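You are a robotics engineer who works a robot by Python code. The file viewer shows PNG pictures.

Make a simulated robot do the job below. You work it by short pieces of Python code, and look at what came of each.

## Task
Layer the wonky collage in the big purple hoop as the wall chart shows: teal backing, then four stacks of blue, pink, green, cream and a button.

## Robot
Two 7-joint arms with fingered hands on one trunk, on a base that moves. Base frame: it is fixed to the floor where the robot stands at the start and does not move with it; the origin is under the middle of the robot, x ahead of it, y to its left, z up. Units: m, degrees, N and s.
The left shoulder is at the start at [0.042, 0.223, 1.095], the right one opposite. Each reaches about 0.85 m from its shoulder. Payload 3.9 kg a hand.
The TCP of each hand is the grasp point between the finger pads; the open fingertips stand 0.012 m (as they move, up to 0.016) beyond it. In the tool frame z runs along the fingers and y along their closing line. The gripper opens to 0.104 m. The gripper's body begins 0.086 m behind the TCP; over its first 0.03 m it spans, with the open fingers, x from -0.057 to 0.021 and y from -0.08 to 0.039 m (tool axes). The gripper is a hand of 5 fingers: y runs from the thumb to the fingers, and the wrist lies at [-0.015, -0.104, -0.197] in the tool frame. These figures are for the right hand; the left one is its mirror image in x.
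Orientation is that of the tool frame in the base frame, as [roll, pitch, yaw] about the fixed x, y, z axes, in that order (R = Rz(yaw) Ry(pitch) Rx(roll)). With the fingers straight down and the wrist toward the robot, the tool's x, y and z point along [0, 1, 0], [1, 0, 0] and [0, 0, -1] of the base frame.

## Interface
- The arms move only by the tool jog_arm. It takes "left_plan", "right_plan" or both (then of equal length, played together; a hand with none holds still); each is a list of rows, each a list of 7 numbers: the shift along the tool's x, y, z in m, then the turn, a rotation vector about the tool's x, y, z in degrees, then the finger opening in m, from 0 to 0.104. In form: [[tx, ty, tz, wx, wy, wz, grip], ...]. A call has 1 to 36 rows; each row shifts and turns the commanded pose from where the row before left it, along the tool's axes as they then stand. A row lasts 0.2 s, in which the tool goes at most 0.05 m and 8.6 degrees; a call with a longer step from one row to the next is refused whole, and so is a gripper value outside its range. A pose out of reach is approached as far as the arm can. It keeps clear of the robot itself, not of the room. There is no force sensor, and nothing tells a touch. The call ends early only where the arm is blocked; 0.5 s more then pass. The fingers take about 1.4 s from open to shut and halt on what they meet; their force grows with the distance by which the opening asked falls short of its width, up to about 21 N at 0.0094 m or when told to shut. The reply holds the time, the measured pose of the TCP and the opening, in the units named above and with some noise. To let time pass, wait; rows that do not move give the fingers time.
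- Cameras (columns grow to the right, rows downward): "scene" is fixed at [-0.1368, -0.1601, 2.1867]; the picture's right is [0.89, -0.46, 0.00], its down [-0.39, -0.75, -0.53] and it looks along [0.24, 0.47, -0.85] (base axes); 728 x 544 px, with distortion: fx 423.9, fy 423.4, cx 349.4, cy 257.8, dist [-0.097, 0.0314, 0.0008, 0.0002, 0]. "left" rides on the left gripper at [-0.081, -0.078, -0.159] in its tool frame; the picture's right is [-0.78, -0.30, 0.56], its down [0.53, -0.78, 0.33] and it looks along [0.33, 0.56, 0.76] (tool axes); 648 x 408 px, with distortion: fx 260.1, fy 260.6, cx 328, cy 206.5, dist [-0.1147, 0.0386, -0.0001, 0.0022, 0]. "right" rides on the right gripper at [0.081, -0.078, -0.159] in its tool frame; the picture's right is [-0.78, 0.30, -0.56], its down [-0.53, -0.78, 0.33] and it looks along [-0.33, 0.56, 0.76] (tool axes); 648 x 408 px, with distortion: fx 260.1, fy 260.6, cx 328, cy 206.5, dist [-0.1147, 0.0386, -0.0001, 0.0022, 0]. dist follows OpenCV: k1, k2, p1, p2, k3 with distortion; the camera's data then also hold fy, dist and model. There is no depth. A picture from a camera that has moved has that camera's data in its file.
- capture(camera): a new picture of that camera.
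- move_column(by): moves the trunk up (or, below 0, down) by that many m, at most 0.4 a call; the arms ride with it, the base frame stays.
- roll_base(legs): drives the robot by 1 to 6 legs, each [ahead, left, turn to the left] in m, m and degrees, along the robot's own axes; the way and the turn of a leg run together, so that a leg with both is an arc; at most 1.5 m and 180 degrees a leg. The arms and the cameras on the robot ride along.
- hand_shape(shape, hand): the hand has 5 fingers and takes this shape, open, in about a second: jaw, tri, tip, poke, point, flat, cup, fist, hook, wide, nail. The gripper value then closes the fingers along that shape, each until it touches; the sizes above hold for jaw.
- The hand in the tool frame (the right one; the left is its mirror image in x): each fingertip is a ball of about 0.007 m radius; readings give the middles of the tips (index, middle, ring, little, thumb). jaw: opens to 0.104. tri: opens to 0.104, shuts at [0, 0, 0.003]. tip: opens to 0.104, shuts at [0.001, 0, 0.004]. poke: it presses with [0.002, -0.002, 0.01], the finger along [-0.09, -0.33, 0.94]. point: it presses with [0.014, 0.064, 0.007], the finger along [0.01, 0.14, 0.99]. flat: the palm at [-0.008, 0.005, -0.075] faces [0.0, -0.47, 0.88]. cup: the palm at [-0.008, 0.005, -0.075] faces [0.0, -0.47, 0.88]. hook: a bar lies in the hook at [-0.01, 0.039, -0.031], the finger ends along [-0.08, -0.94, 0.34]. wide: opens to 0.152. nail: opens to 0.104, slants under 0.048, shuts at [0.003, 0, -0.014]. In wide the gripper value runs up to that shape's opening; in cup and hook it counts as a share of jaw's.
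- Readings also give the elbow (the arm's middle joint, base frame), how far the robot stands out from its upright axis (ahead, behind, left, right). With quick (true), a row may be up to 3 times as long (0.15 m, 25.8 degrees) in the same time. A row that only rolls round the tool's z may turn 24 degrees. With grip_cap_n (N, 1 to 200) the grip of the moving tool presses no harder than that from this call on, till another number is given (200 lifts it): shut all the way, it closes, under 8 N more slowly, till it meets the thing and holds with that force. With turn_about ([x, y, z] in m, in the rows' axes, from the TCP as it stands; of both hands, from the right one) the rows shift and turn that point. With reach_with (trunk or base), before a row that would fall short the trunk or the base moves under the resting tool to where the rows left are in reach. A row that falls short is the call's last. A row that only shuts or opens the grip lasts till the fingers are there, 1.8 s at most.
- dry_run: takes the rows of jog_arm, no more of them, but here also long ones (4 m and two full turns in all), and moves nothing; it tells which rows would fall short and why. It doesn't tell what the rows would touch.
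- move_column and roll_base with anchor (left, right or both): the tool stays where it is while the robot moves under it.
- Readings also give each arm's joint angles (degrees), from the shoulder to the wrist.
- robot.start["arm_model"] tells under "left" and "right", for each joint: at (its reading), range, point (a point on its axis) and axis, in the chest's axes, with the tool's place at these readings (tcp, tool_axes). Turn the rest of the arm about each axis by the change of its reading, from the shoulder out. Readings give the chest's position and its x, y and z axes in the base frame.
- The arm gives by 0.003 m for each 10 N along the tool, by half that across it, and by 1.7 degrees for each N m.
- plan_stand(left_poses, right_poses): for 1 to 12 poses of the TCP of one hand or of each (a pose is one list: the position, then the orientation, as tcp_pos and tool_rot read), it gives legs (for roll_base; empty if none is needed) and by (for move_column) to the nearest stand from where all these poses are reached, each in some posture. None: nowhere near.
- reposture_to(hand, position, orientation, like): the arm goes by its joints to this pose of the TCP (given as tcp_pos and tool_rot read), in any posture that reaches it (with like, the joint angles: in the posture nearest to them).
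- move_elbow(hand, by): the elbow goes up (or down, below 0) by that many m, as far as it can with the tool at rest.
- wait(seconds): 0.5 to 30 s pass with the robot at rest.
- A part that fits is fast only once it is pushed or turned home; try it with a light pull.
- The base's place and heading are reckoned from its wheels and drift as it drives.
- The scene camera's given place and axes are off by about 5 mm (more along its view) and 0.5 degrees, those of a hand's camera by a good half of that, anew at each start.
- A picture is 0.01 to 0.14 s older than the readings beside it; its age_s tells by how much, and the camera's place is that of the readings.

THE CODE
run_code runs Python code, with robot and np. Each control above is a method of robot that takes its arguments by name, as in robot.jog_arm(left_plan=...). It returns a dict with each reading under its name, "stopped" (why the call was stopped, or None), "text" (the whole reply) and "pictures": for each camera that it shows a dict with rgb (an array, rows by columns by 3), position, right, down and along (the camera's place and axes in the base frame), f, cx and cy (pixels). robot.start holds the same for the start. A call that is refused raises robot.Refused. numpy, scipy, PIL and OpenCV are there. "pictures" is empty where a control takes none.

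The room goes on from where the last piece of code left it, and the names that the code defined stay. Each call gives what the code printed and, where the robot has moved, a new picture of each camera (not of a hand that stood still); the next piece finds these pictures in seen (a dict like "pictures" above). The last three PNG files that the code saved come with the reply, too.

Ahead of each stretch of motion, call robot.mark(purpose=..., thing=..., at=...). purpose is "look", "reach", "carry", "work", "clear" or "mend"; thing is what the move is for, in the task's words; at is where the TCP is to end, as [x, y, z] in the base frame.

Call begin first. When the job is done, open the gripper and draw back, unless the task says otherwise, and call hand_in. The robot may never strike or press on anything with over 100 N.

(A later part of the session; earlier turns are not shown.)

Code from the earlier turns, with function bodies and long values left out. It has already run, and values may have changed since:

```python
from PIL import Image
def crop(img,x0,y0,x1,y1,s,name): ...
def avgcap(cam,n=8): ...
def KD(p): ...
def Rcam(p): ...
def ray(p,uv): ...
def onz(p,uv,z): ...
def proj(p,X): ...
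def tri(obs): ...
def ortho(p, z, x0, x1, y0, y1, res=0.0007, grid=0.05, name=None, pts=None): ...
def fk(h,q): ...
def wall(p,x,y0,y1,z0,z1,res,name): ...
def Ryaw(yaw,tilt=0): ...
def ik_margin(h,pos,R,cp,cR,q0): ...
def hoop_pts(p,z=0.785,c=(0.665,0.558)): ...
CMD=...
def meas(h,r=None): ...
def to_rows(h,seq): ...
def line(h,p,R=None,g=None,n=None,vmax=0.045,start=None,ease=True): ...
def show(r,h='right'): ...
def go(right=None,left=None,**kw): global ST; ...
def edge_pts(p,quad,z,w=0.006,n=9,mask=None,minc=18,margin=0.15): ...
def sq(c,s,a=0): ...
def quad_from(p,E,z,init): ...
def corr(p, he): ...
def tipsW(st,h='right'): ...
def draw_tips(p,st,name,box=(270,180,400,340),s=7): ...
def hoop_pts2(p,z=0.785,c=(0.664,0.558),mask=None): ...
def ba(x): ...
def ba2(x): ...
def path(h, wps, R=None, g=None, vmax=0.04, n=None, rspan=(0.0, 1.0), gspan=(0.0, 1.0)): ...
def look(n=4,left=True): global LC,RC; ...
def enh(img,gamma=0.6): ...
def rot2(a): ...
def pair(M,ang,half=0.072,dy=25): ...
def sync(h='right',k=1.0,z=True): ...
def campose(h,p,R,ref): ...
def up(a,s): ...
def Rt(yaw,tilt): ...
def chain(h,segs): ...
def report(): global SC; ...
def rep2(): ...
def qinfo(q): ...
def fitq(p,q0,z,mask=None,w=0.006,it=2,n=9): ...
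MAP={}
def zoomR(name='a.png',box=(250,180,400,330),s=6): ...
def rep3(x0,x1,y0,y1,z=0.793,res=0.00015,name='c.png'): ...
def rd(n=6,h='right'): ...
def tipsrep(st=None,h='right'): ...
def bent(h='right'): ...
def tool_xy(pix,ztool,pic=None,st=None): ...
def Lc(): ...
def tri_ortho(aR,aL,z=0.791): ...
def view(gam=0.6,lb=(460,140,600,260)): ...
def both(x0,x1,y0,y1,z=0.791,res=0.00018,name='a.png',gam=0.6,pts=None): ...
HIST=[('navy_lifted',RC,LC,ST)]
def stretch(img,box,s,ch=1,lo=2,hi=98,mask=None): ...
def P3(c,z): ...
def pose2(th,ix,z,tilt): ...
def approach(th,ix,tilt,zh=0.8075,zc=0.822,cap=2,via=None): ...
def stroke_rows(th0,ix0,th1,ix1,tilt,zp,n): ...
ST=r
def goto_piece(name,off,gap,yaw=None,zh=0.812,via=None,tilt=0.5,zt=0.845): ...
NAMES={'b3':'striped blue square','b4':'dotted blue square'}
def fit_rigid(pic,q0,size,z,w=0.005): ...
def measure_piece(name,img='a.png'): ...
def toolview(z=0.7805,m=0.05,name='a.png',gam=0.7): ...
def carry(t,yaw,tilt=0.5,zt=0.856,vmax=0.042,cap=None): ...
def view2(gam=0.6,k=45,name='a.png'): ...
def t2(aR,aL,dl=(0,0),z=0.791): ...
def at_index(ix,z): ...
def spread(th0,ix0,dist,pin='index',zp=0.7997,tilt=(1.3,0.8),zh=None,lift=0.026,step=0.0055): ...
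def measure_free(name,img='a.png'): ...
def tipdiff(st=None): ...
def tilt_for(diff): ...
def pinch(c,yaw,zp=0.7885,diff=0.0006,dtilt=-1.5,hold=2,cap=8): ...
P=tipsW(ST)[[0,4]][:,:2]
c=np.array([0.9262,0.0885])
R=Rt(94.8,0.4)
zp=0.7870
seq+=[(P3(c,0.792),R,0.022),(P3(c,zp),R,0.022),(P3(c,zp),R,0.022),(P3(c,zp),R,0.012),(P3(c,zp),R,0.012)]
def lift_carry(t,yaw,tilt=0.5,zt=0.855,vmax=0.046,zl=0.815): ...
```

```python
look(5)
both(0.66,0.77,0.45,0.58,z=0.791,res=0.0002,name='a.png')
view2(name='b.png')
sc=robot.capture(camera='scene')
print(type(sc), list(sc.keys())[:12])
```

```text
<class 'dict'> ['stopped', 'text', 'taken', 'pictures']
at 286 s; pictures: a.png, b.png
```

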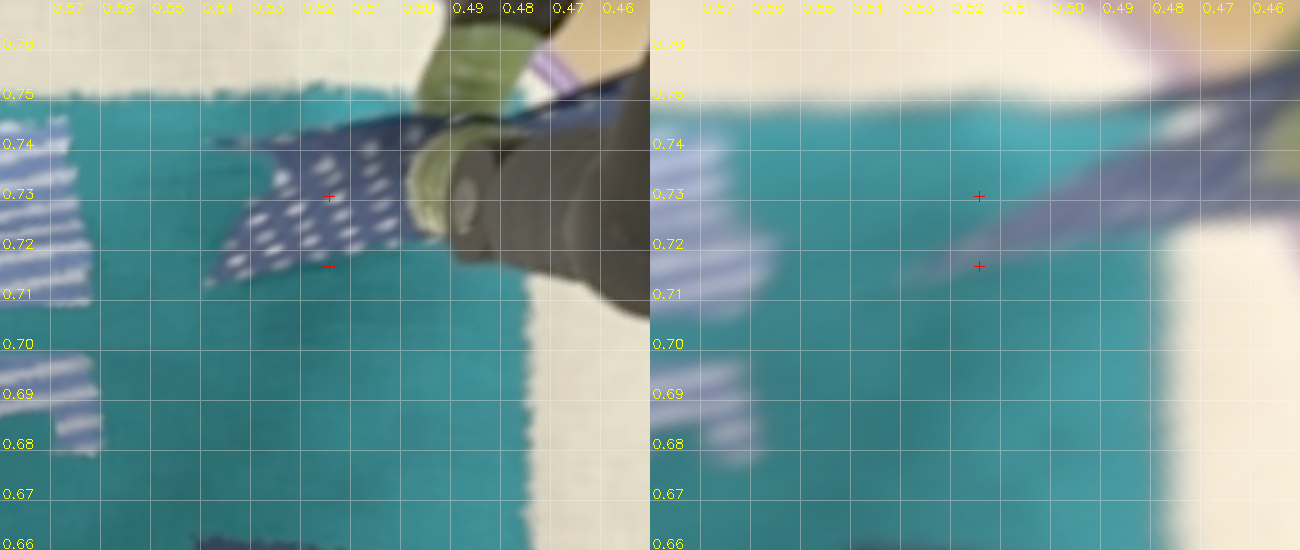

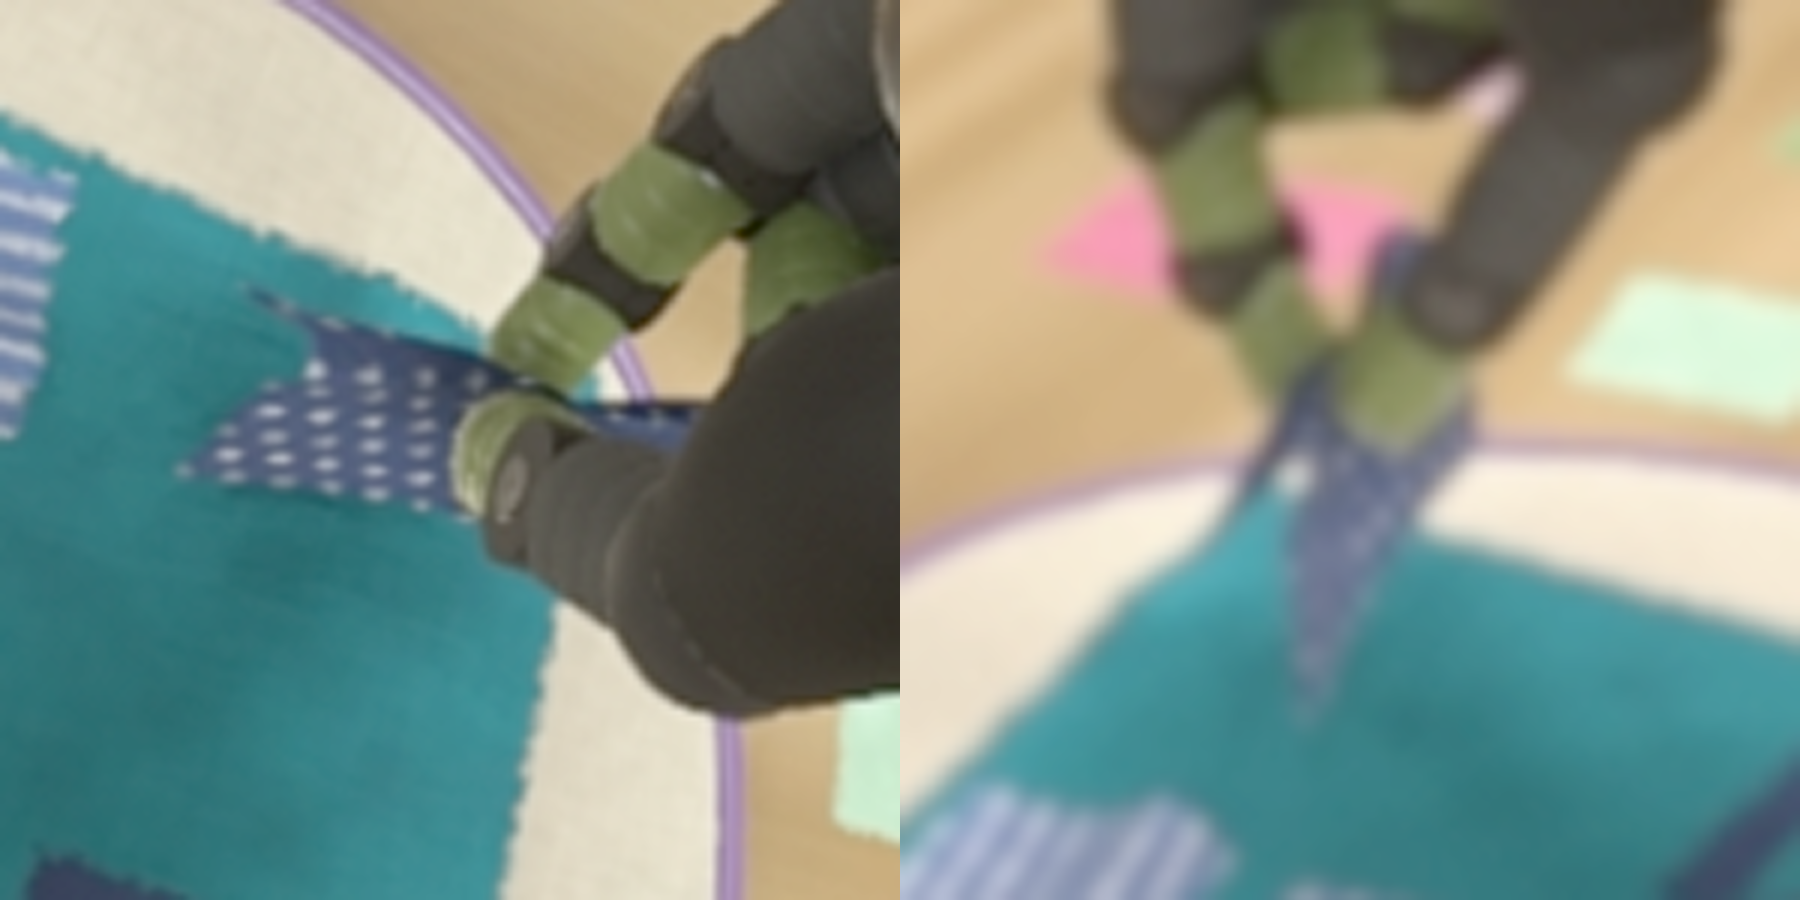

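```python
print(t2((0.7126,0.5394),(0.7124,0.533)))
print(t2((0.742,0.539),(0.7436,0.523)))
both(0.68,0.80,0.40,0.56,z=0.791,res=0.0002,name='a.png')
print(RC['position'],Lc()['position'])
tipsrep()
```

```text
(array([0.71  , 0.5412, 0.7976]), [array([-0.1,  1.2]), array([-0.7, -0.2])])
(array([0.7343, 0.544 , 0.8075]), [array([-0.3,  1.4]), array([-0.8, -0.3])])
[0.65982483 0.60424822 0.99915207] [0.5854 0.8392 1.0377]
   tips W [[0.7308, 0.5143, 0.8351], [0.7167, 0.5143, 0.8363]] span 0.0141
at 286 s; pictures: a.png
```

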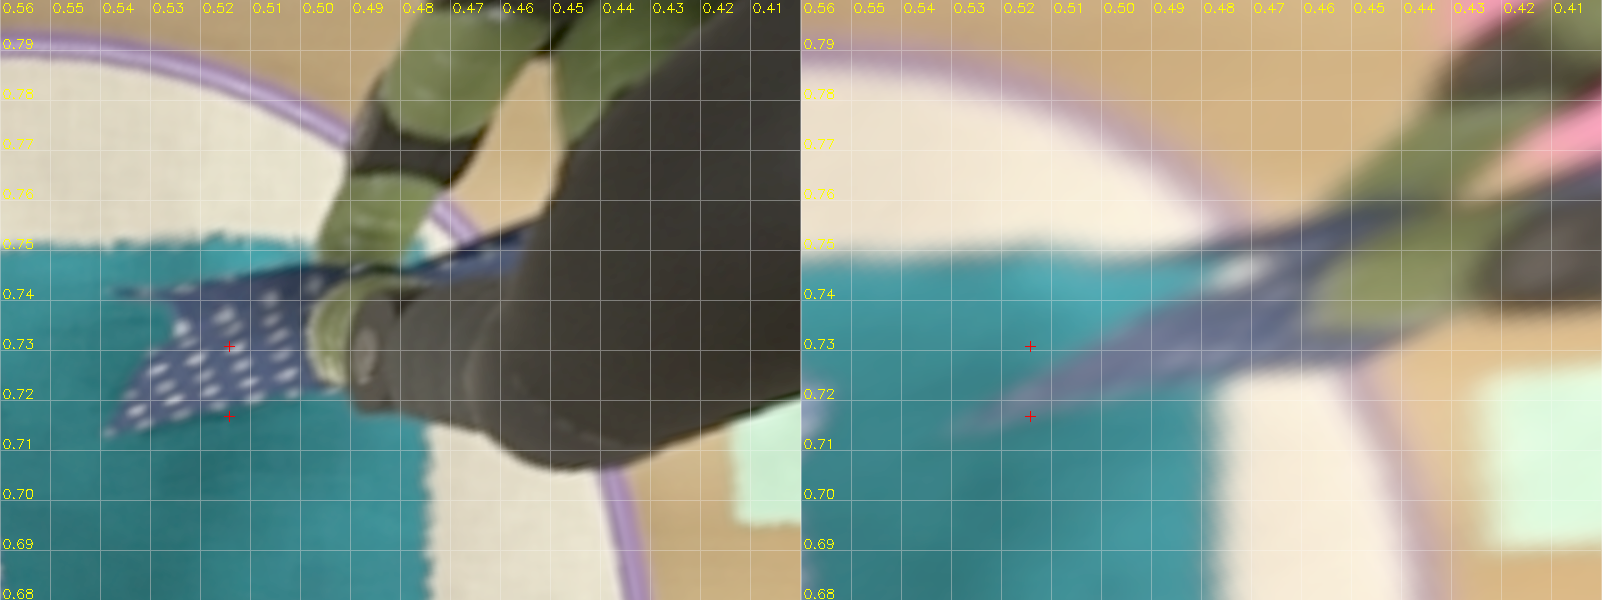

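```python
sync('right')
robot.mark(purpose='carry',thing=NAMES['b4'],at=[0.730,0.513,0.803])
R=Rt(81,0.3)
W=[(0.7195,0.513,0.832),(0.722,0.513,0.826),(0.728,0.513,0.820),(0.735,0.513,0.8145),(0.7365,0.513,0.811),(0.7335,0.513,0.807),(0.7305,0.513,0.8040)]
seq=[(np.array(w),R,0.0) for w in W]
r=go(seq); tipsrep()
look(5); both(0.66,0.77,0.45,0.58,z=0.791,res=0.0002,name='a.png'); view2(name='b.png')
```

```text
t 288.0 stop None pos [0.7311 0.5134 0.8052] rot [-179.8, -0.1, 80.8] err mm [0.6 0.4 1.2] gap 0.0082 q [134.3, 9.1, -95.1, 100.4, -105.7, 90.9, -79.9]
   idx [0.0018 0.0068 0.0029] thumb [ 0.0001 -0.0072  0.0019]
   tips W [[0.7381, 0.5141, 0.8023], [0.724, 0.5147, 0.8033]] span 0.0141
at 289 s; pictures: scene, right, a.png, b.png
```

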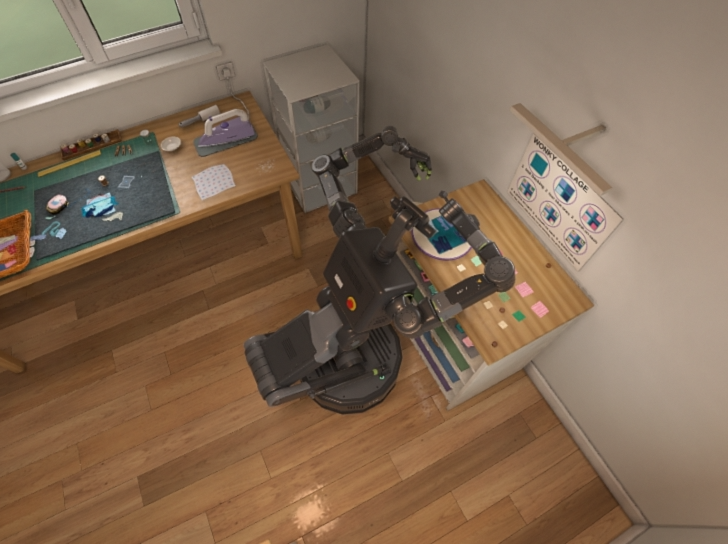

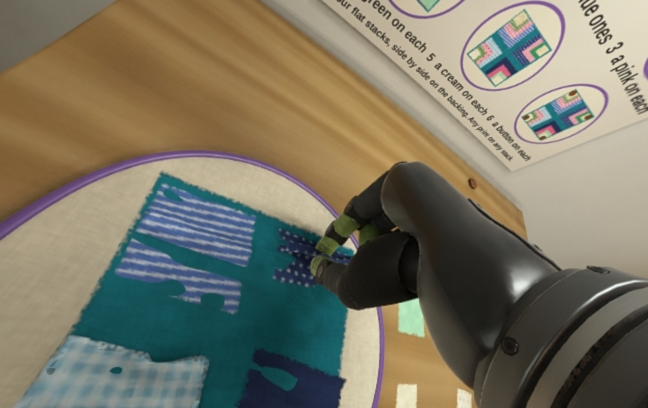

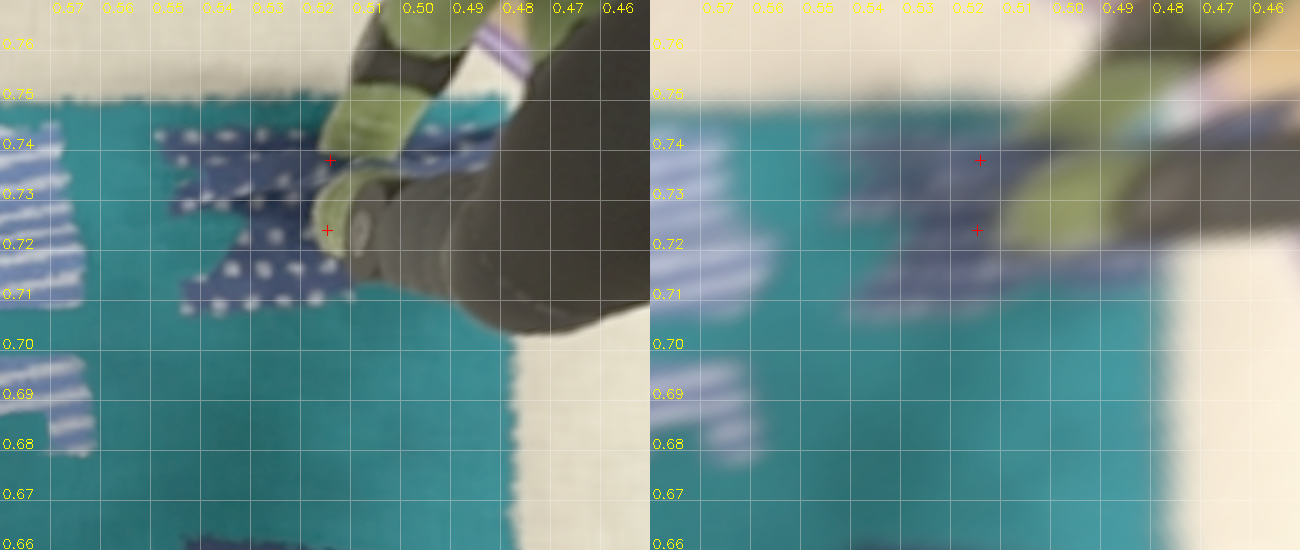

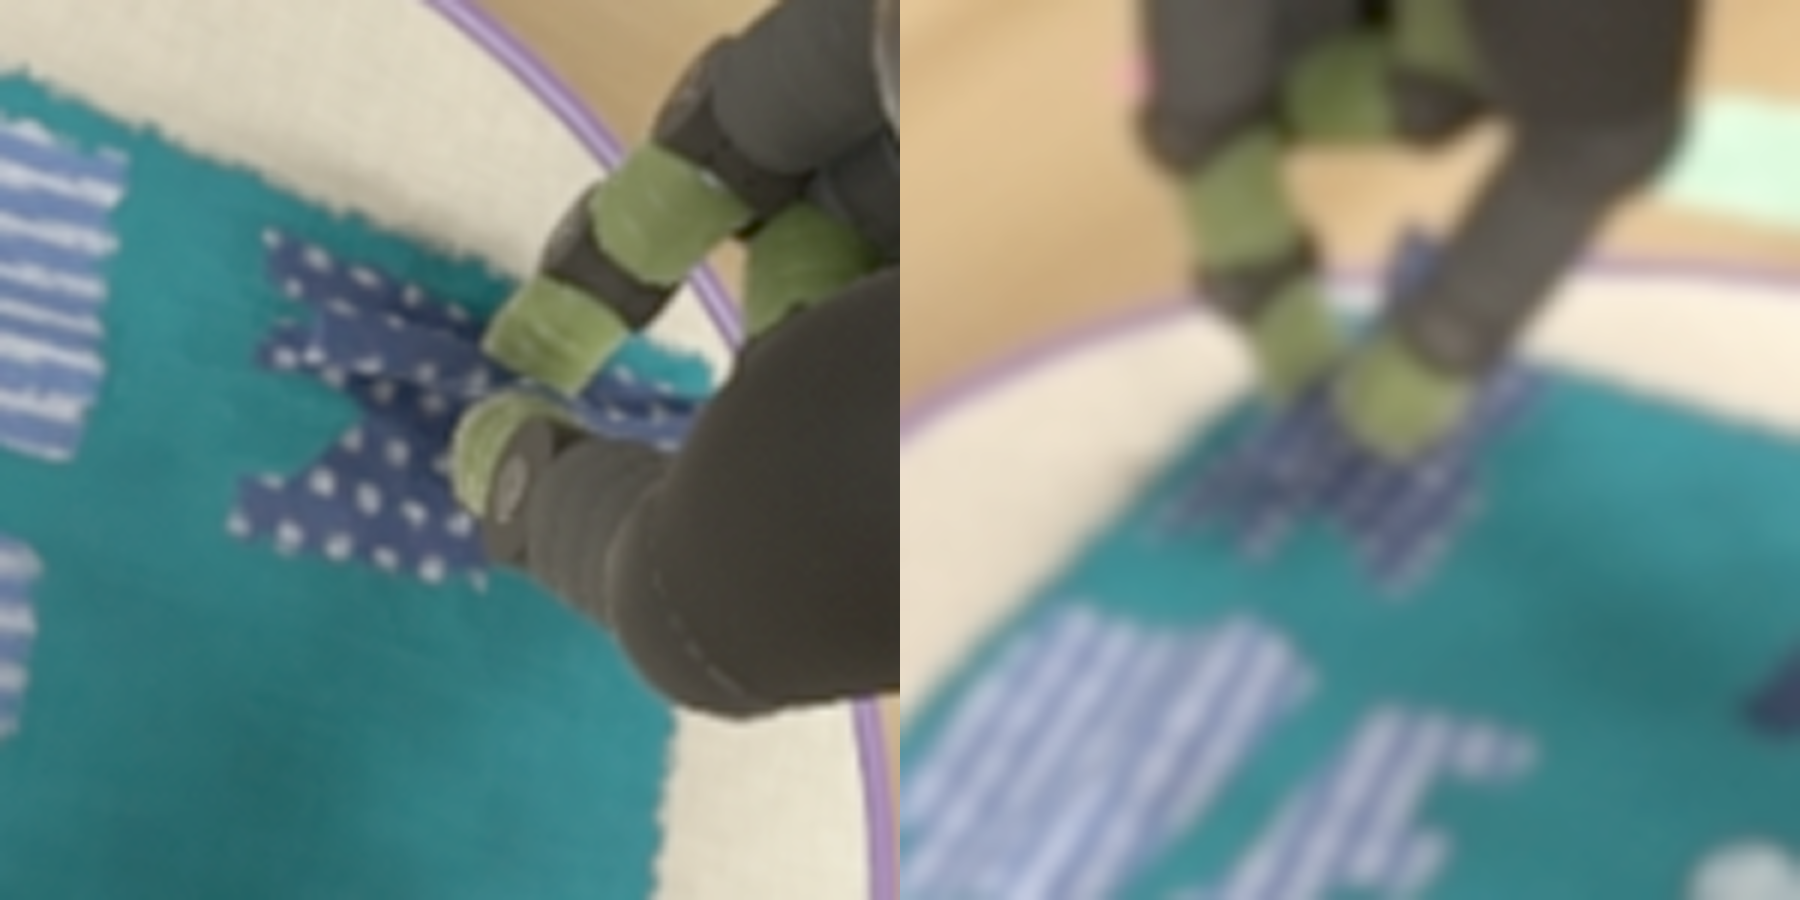

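```python
def lay_stroke(dI,dT,zp,yaw1=None,tilt=(0.3,0.2),n=6,lift=0.026,pre=2,cap=2,dirang=None):
    # tips start where they are; index moves dI, thumb moves dT along the spread direction (dirang deg from +x)
    sync('right'); p0=CMD['right']['p'].copy(); R0=CMD['right']['R']; g0=CMD['right']['g']
    yaw0=np.degrees(np.arctan2(R0[1,0],R0[0,0])); yaw1=yaw0 if yaw1 is None else yaw1
    a=np.radians(yaw1-90 if dirang is None else dirang); u=np.array([np.cos(a),np.sin(a),0])
    seq=[(P3(p0,z),Rt(yaw0,tilt[0]),g0) for z in ([(p0[2]+zp)/2]+[zp]*pre)]
    for i in range(1,n+1):
        s=i/n; seq.append((P3(p0,zp)+u*(dI+dT)/2*s,Rt(yaw0+(yaw1-yaw0)*min(1,1.4*s),tilt[0]+(tilt[1]-tilt[0])*s),g0+(dI-dT)*s))
    p,R,g=seq[-1]
    if lift: seq+=[(p+[0,0,0.004],R,g),(p+[0,0,0.014],R,g),(p+[0,0,lift],R,g)]
    r=go(seq,grip_cap_n=cap); tipsrep(); return r
robot.mark(purpose='work',thing=NAMES['b4'],at=[0.711,0.513,0.7995])
lay_stroke(-0.004,-0.035,0.7995,yaw1=88,tilt=(0.2,0.2),n=6,dirang=0)
look(5); both(0.66,0.77,0.45,0.58,z=0.791,res=0.0002,name='a.png'); view2(name='b.png')
```

```text
t 291.6 stop None pos [0.7116 0.5128 0.8255] rot [-179.8, 0.1, 87.9] err mm [ 0.  -0.6  0. ] gap 0.0308 q [136.0, 11.6, -92.3, 104.5, -104.0, 89.8, -84.9]
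   idx [0.0001 0.0218 0.0033] thumb [ 0.     -0.0211  0.0032]
   tips W [[0.7334, 0.5121, 0.8221], [0.6905, 0.5136, 0.8224]] span 0.0429
at 292 s; pictures: scene, right, a.png, b.png
```

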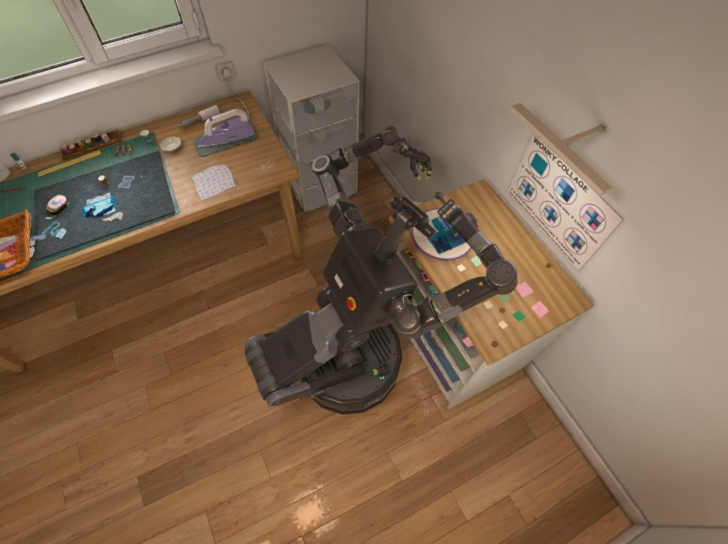

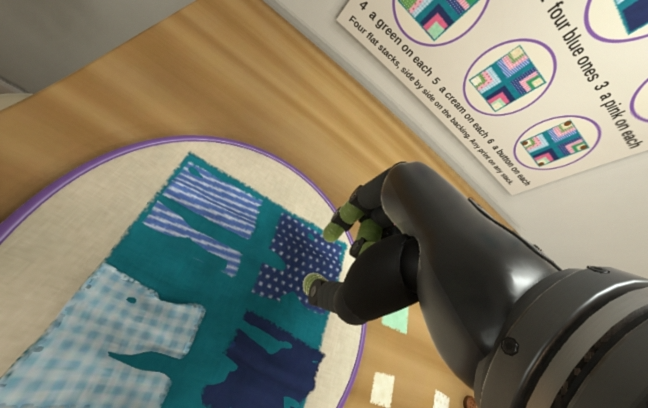

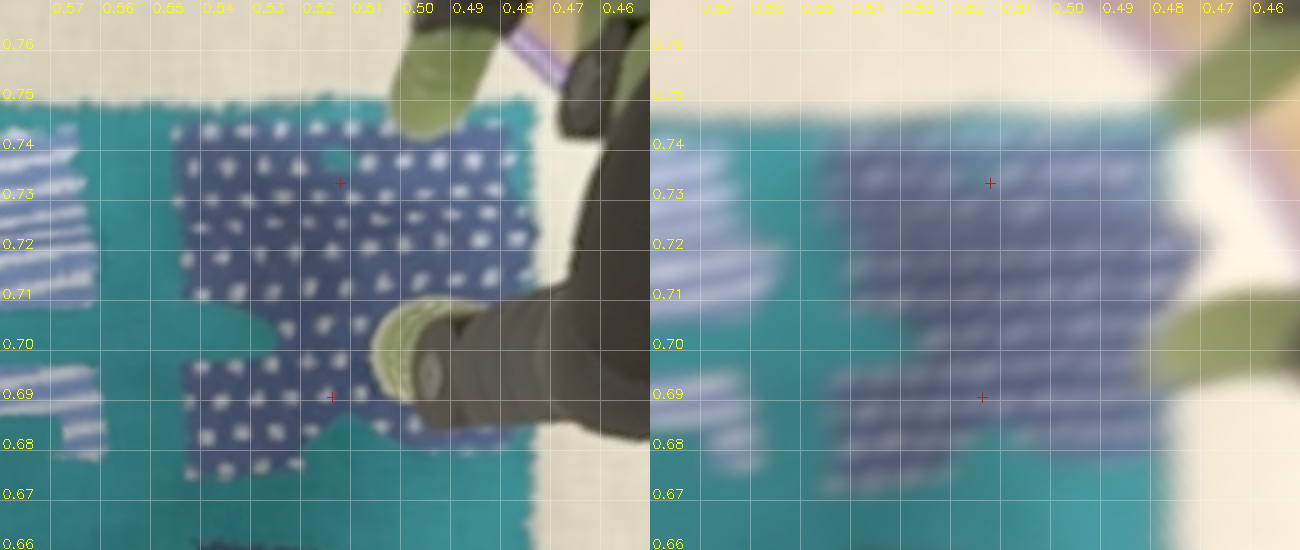

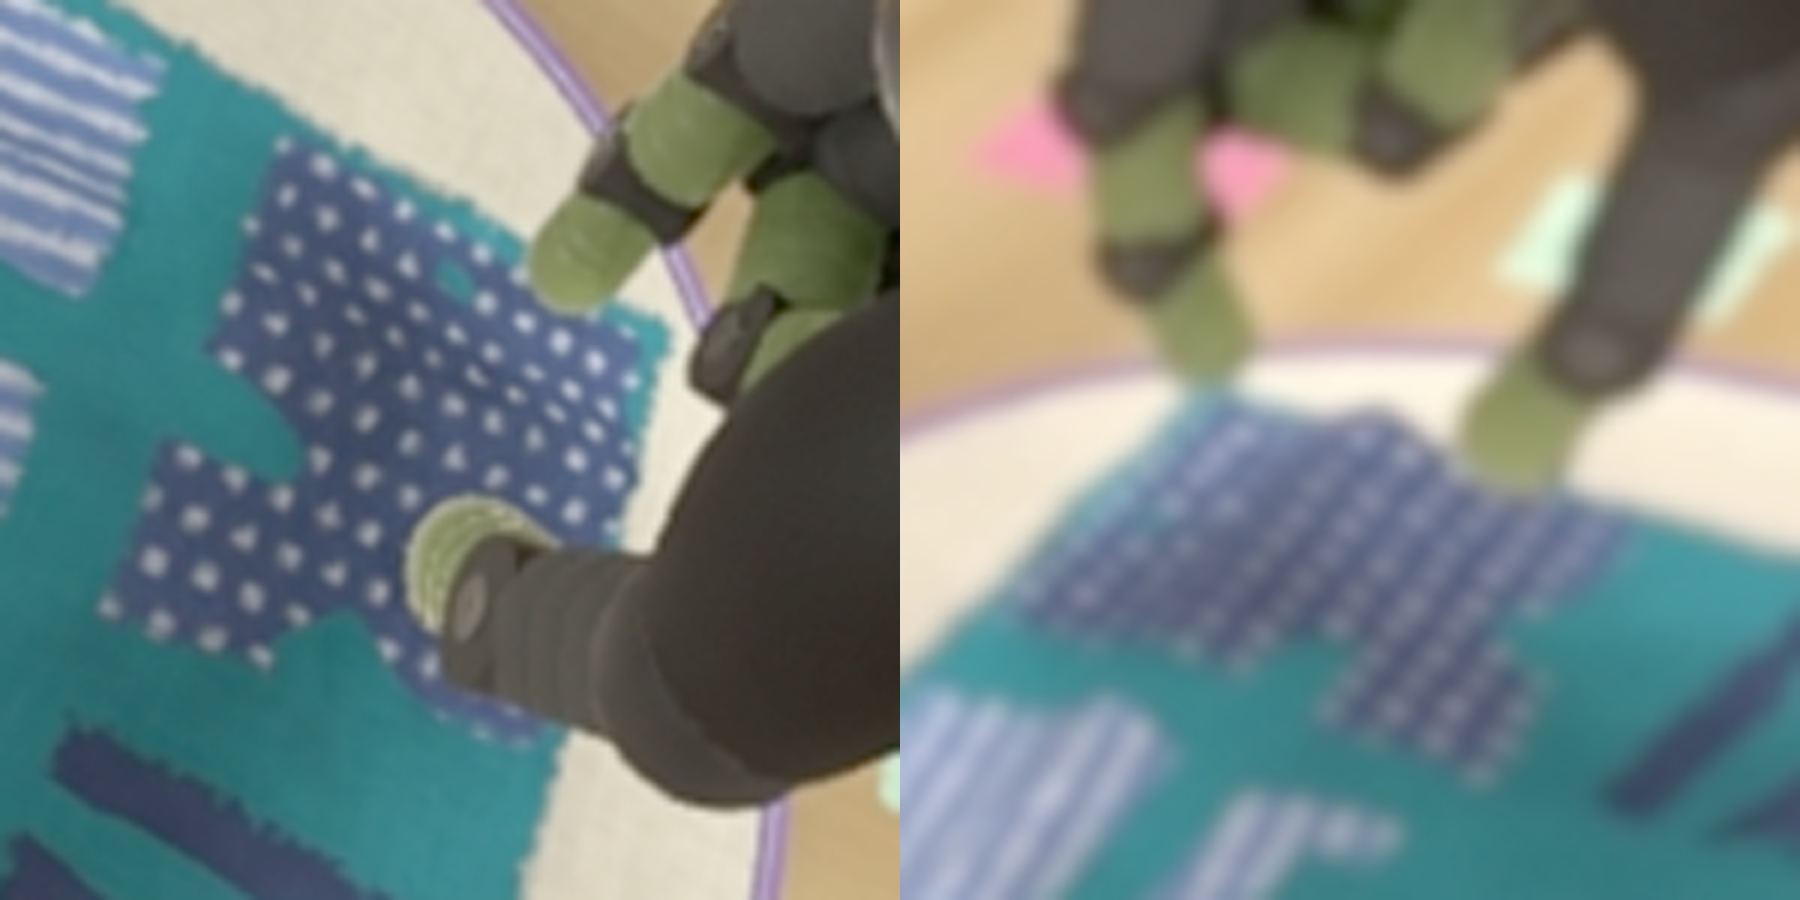

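```python
look(6)
a=ortho(RC,0.792,0.575,0.765,0.455,0.655,res=0.00022,grid=0.01); b=ortho(Lc(),0.792,0.575,0.765,0.455,0.655,res=0.00022,grid=0.01)
Image.fromarray(enh(np.hstack([a,b]),0.65)).save('a.png')
print(MAP['p1'],MAP['p2'],MAP['p3'],MAP['p4'])
for k in ['p1','p2','p3','p4','g1','g2','g3','g4','c1','c2','c3','c4']:
    c,a_,s=qinfo(MAP[k]); print(k,NAMES[k],np.round(c,4),round(a_,1),np.round(s*1000,1))
```

```text
[[0.82921702 0.41315688]
 [0.82990159 0.36215455]
 [0.77874057 0.36048629]
 [0.77625579 0.41358533]] [[0.83494238 0.31700402]
 [0.82805962 0.26743543]
 [0.77650417 0.27095399]
 [0.78215736 0.32293047]] [[0.83010186 0.22383085]
 [0.83023609 0.17216373]
 [0.77501384 0.17440469]
 [0.7775031  0.22590374]] [[0.82599731 0.13147138]
 [0.83011229 0.0828543 ]
 [0.7804906  0.07573306]
 [0.77436495 0.12852338]]
p1 pink square [0.8035 0.3873] 1.2 [51.  51.2 53.2 53. ]
p2 pink square [0.8054 0.2946] -6.1 [50.  51.7 52.3 53.1]
p3 pink square [0.8032 0.1991] -1.8 [51.7 55.3 51.6 52.6]
p4 pink square [0.8027 0.1046] 5.7 [48.8 50.1 53.1 51.7]
g1 green square [0.715  0.3874] 3.7 [37.5 37.8 37.7 36.5]
g2 green square [0.7144 0.2995] -5.0 [37.6 36.3 32.9 36.3]
g3 green square [0.7134 0.2103] -0.2 [37.7 37.2 38.  33.1]
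g4 green square [0.713  0.1206] 4.5 [34.7 35.7 36.5 35.7]
c1 cream square [0.6399 0.3895] 0.9 [26.7 28.  26.2 26.1]
c2 cream square [0.6392 0.2998] -5.8 [25.5 26.4 28.6 28.5]
c3 cream square [0.6384 0.2106] -3.1 [26.  27.6 27.8 26.7]
c4 cream square [0.6373 0.1203] 5.5 [25.4 25.7 26.3 26.1]
at 292 s; pictures: a.png
```

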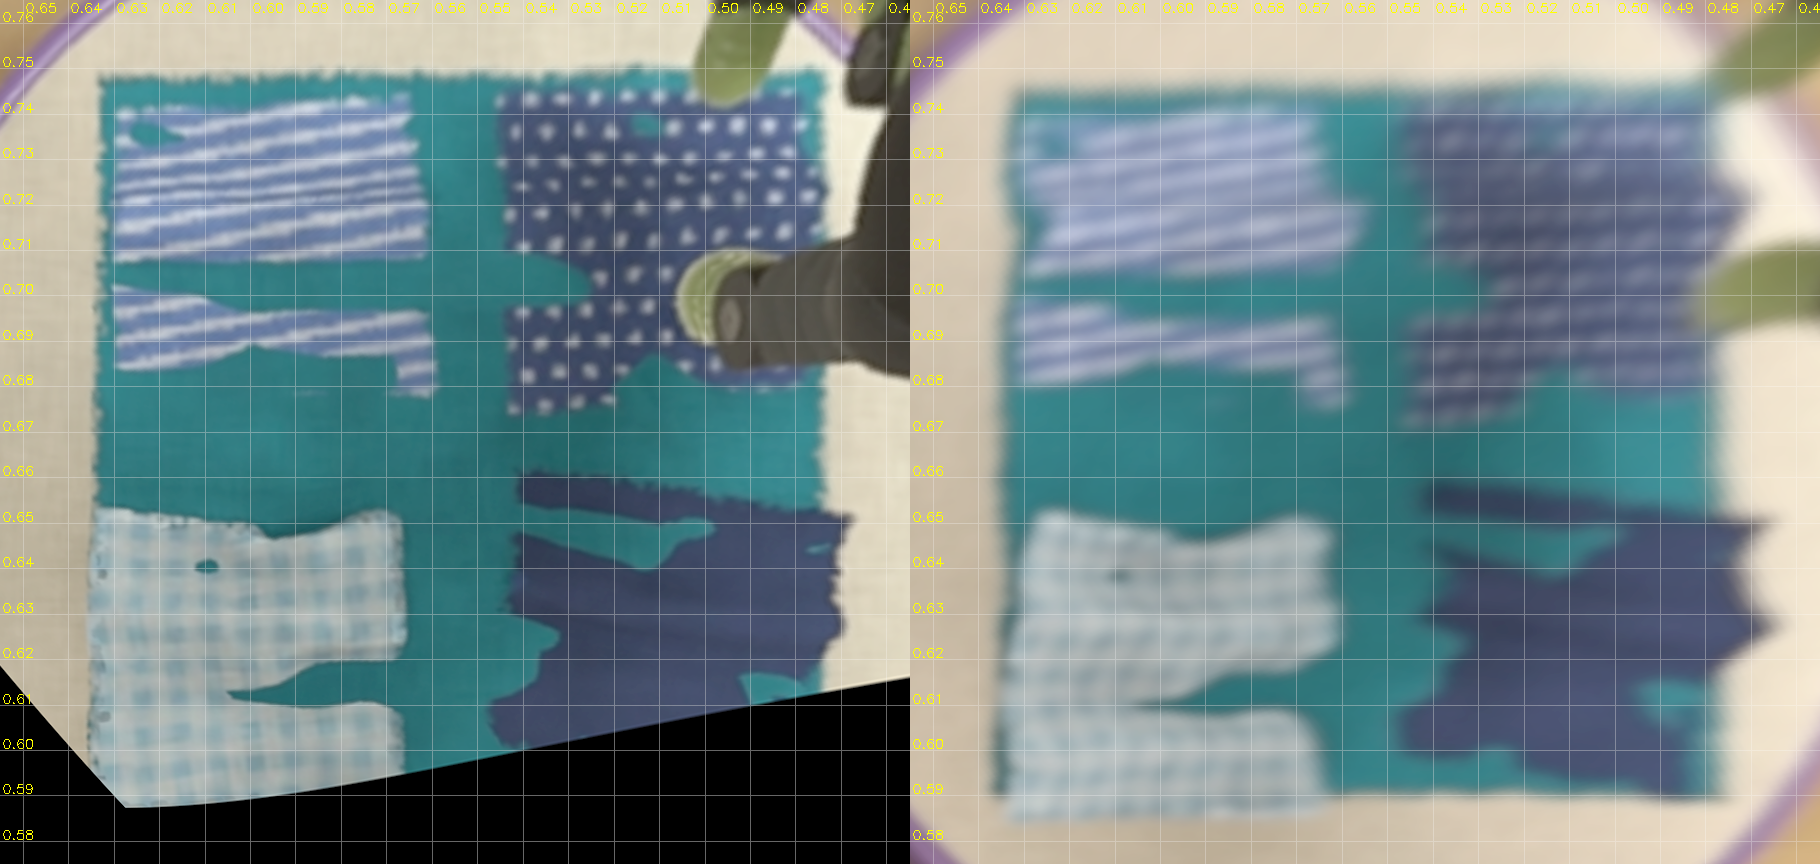

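```python
for k in list(MAP.keys()):
    pass
OFFM=np.array([-0.0015,-0.0028])
MAP0={k:np.array(v).copy() for k,v in MAP.items()}
for k in ['p1','p2','p3','p4','g1','g2','g3','g4','c1','c2','c3','c4']: MAP[k]=MAP0[k]+OFFM
sync('right')
goto_piece('p1',0.0,0.0225,tilt=0.4)
q=measure_free('p1')
```

```text
t 293.4 stop None pos [0.8019 0.3842 0.8127] rot [-179.6, -0.1, 91.0] err mm [-0.1 -0.3  0.7] gap 0.0218 q [130.8, 31.3, -94.3, 101.4, -108.3, 79.0, -108.4]
   idx [0.0009 0.0171 0.0044] thumb [ 0.0006 -0.0187  0.0033]
   tips W [[0.819, 0.3854, 0.8082], [0.7832, 0.3845, 0.8095]] span 0.0358
   quad [[0.8292, 0.4107], [0.8314, 0.3592], [0.7782, 0.3575], [0.7767, 0.41]] c [0.8039 0.3844] ang 1.7 sides [51.6 53.2 52.5 52.6] [ 6  0  5 11]
at 293 s; pictures: scene, right, a.png
```

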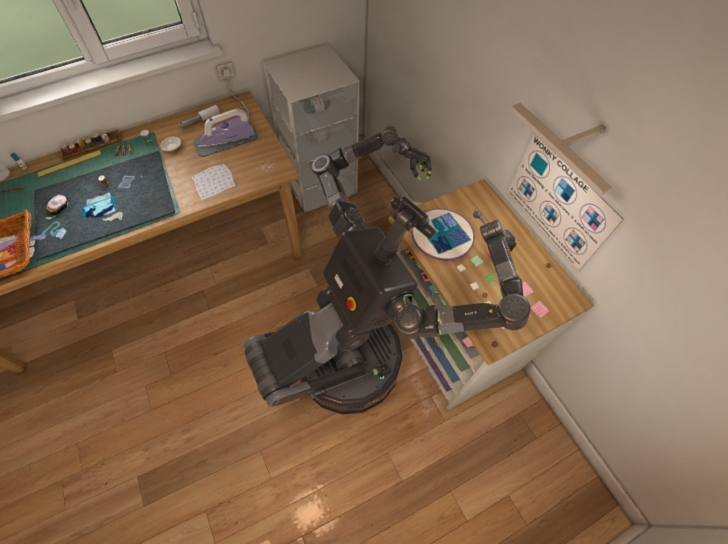

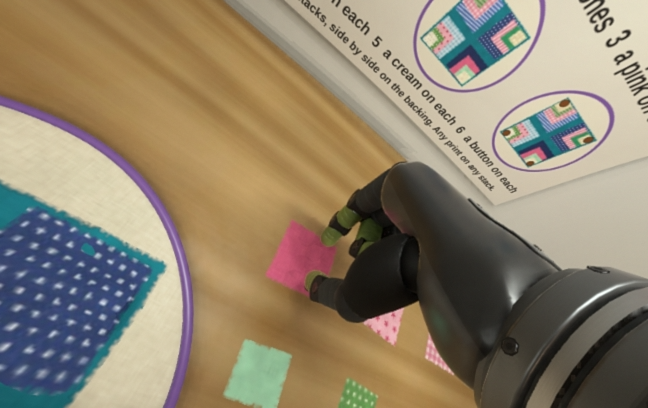

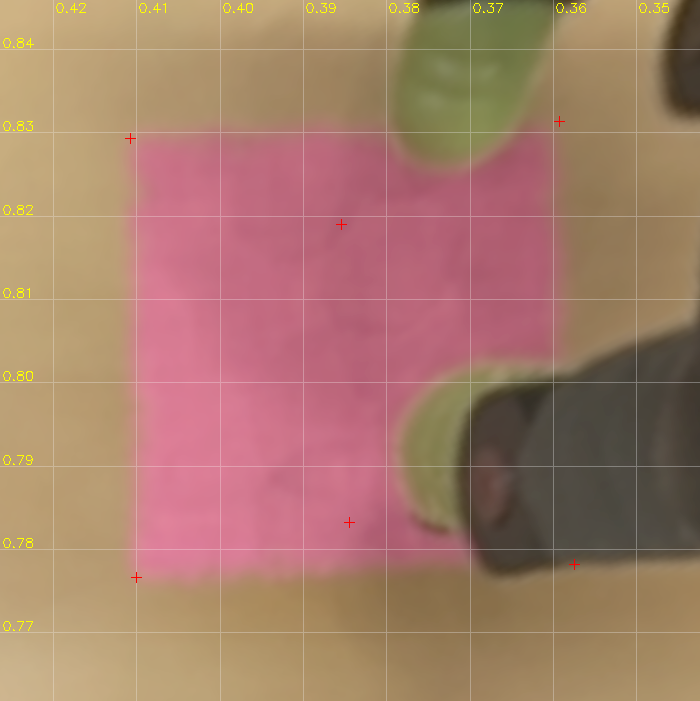

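```python
def grab(c,yaw,zp=0.787,tilt=0.4,g1=0.012,cap1=12,cap2=6,n1=2,n2=3,dz=0.002,second=True):
    sync('right'); R=Rt(yaw,tilt); g=CMD['right']['g']
    F=np.array(ST['right_fingertips'])[[0,4]].mean(0); off=R@np.array([F[0],F[1],0]); p=np.array([c[0]-off[0],c[1]-off[1]])
    seq=[(P3(p,z),R,g) for z in (0.801,0.792,zp,zp)]+[(P3(p,zp),R,g1)]*n1
    r=go(seq,grip_cap_n=cap1); tipsrep()
    if second:
        seq=[(P3(p,zp+dz*(i+1)/n2),R,0.0) for i in range(n2)]
        r=go(seq,grip_cap_n=cap2); tipsrep()
    return r
def span(st=None):
    F=np.array((st or ST)['right_fingertips']); return float(np.linalg.norm(F[0]-F[4]))
grab((0.8037,0.3844),91.5)
look(2); toolview(m=0.04); view2(name='b.png')
```

```text
t 295.1 stop None pos [0.8041 0.3834 0.7901] rot [-179.8, -0.3, 91.6] err mm [-0.4 -0.3  3.1] gap 0.0146 q [128.5, 31.8, -95.4, 102.0, -110.9, 76.9, -107.8]
   idx [0.0017 0.0045 0.0006] thumb [ 0.0015 -0.0063 -0.0004]
   tips W [[0.8085, 0.3852, 0.7895], [0.7978, 0.3847, 0.7905]] span 0.0108
t 296.2 stop None pos [0.8054 0.3845 0.7905] rot [-179.6, -0.3, 91.7] err mm [0.9 0.8 1.5] gap 0.0094 q [128.6, 31.7, -95.4, 101.8, -110.7, 77.1, -108.0]
   idx [0.0022 0.0035 0.0025] thumb [ 0.0015 -0.0053  0.0014]
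   tips W [[0.8088, 0.3868, 0.788], [0.8, 0.3858, 0.7891]] span 0.0089
at 296 s; pictures: scene, right, a.png, b.png
```

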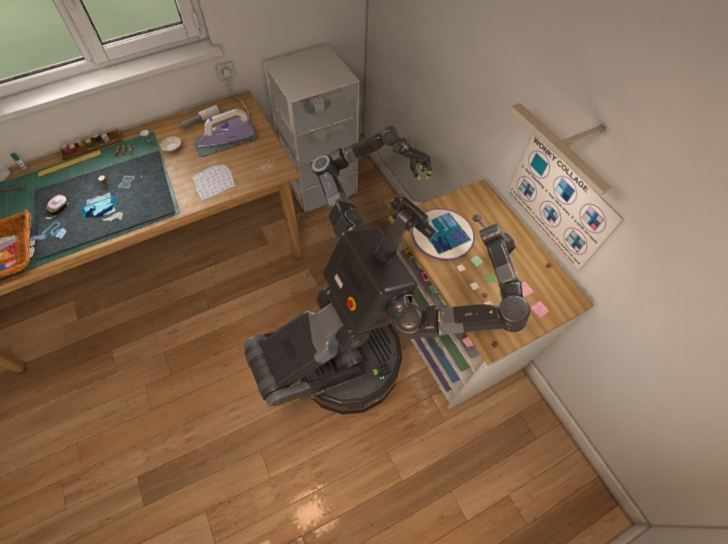

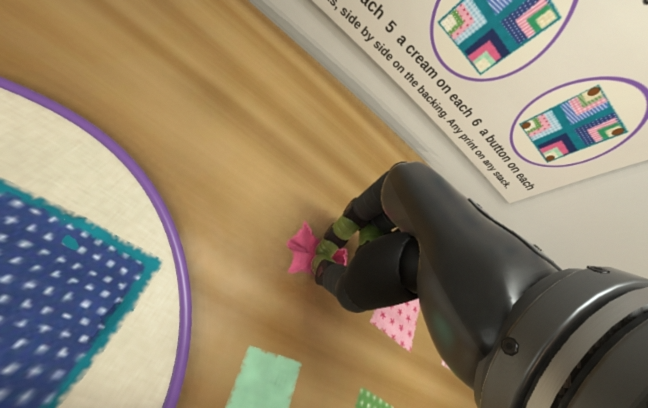

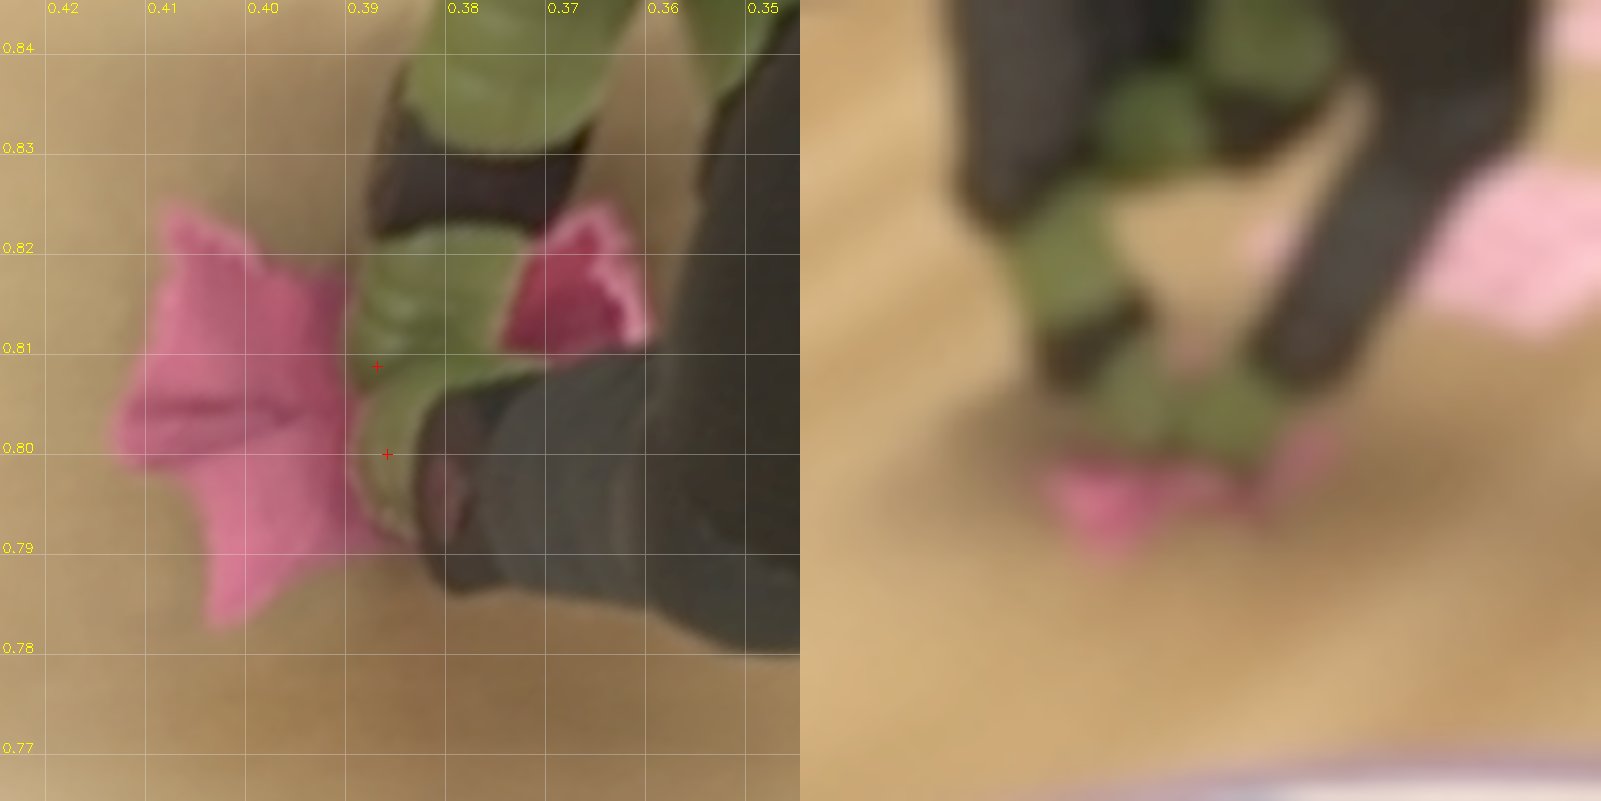

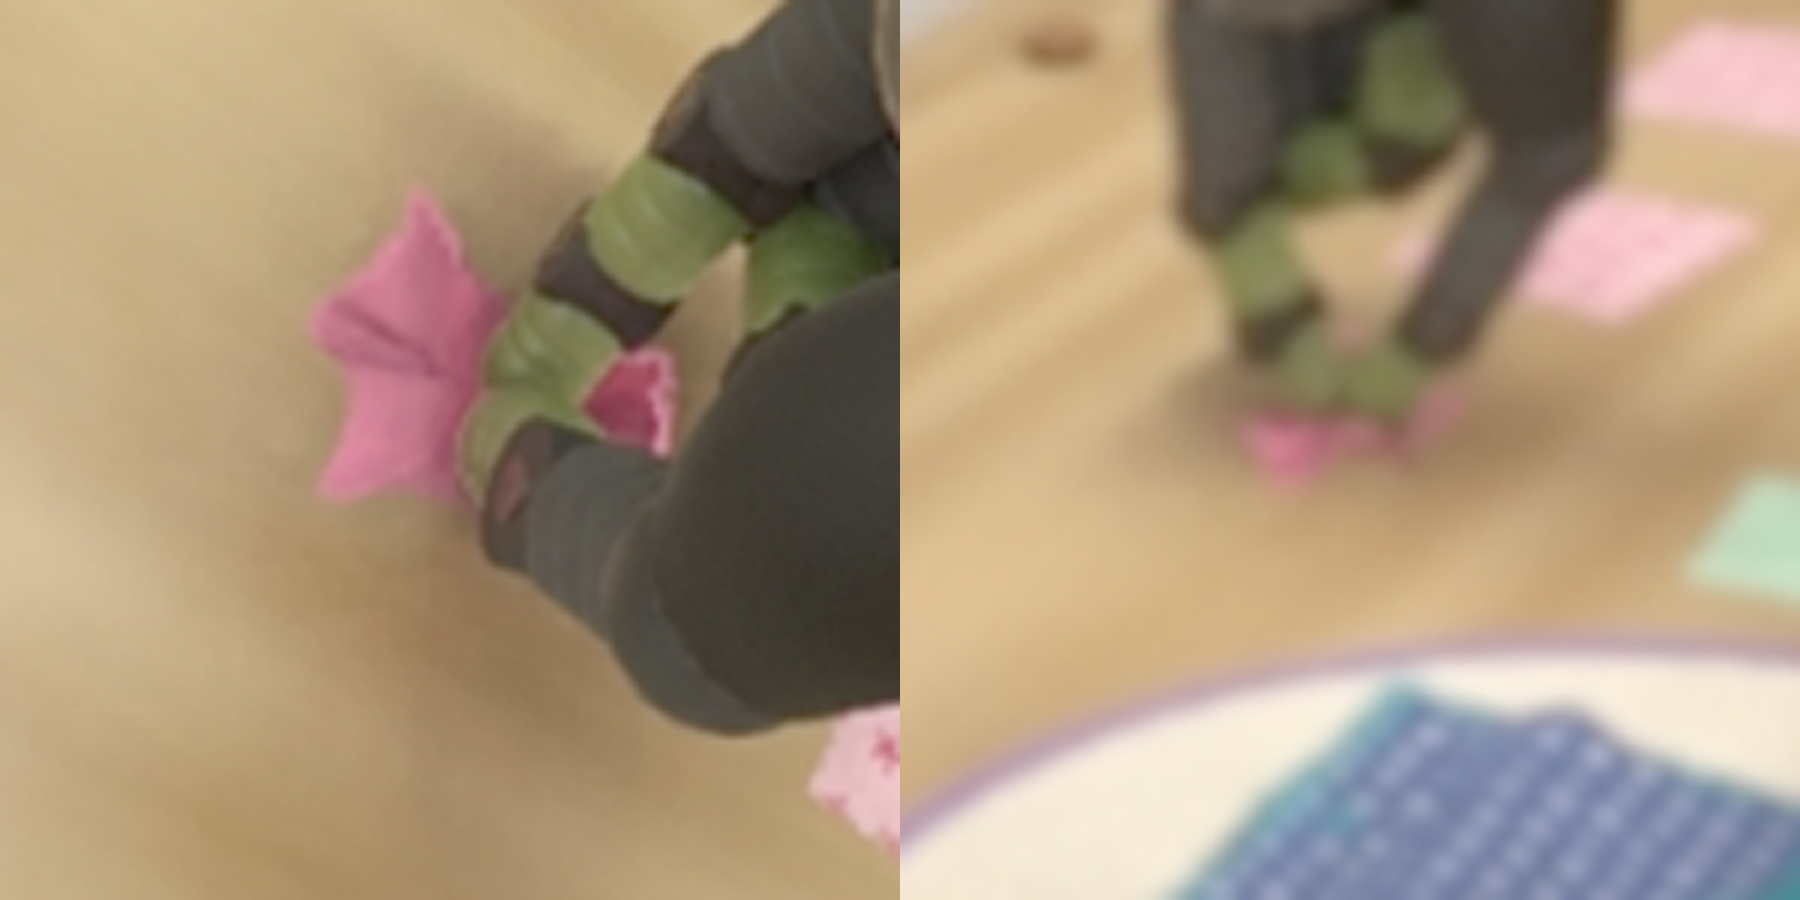

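```python
robot.mark(purpose='carry',thing=NAMES['p1'],at=[0.804,0.384,0.808])
p=CMD['right']['p'].copy(); R=CMD['right']['R']
r=go([(P3(p,z),R,0.0) for z in (0.796,0.803,0.808)]); tipsrep()
look(3); toolview(m=0.04); view2(name='b.png')
```

```text
t 297.5 stop None pos [0.8051 0.3827 0.8075] rot [-179.6, -0.2, 91.7] err mm [ 0.6 -1.  -0.5] gap 0.0002 q [131.7, 31.4, -95.6, 101.0, -107.8, 77.6, -109.0]
   idx [0.0024 0.0041 0.0039] thumb [ 0.     -0.0071  0.0027]
   tips W [[0.8091, 0.3852, 0.8036], [0.798, 0.3825, 0.8048]] span 0.0115
at 298 s; pictures: scene, right, a.png, b.png
```

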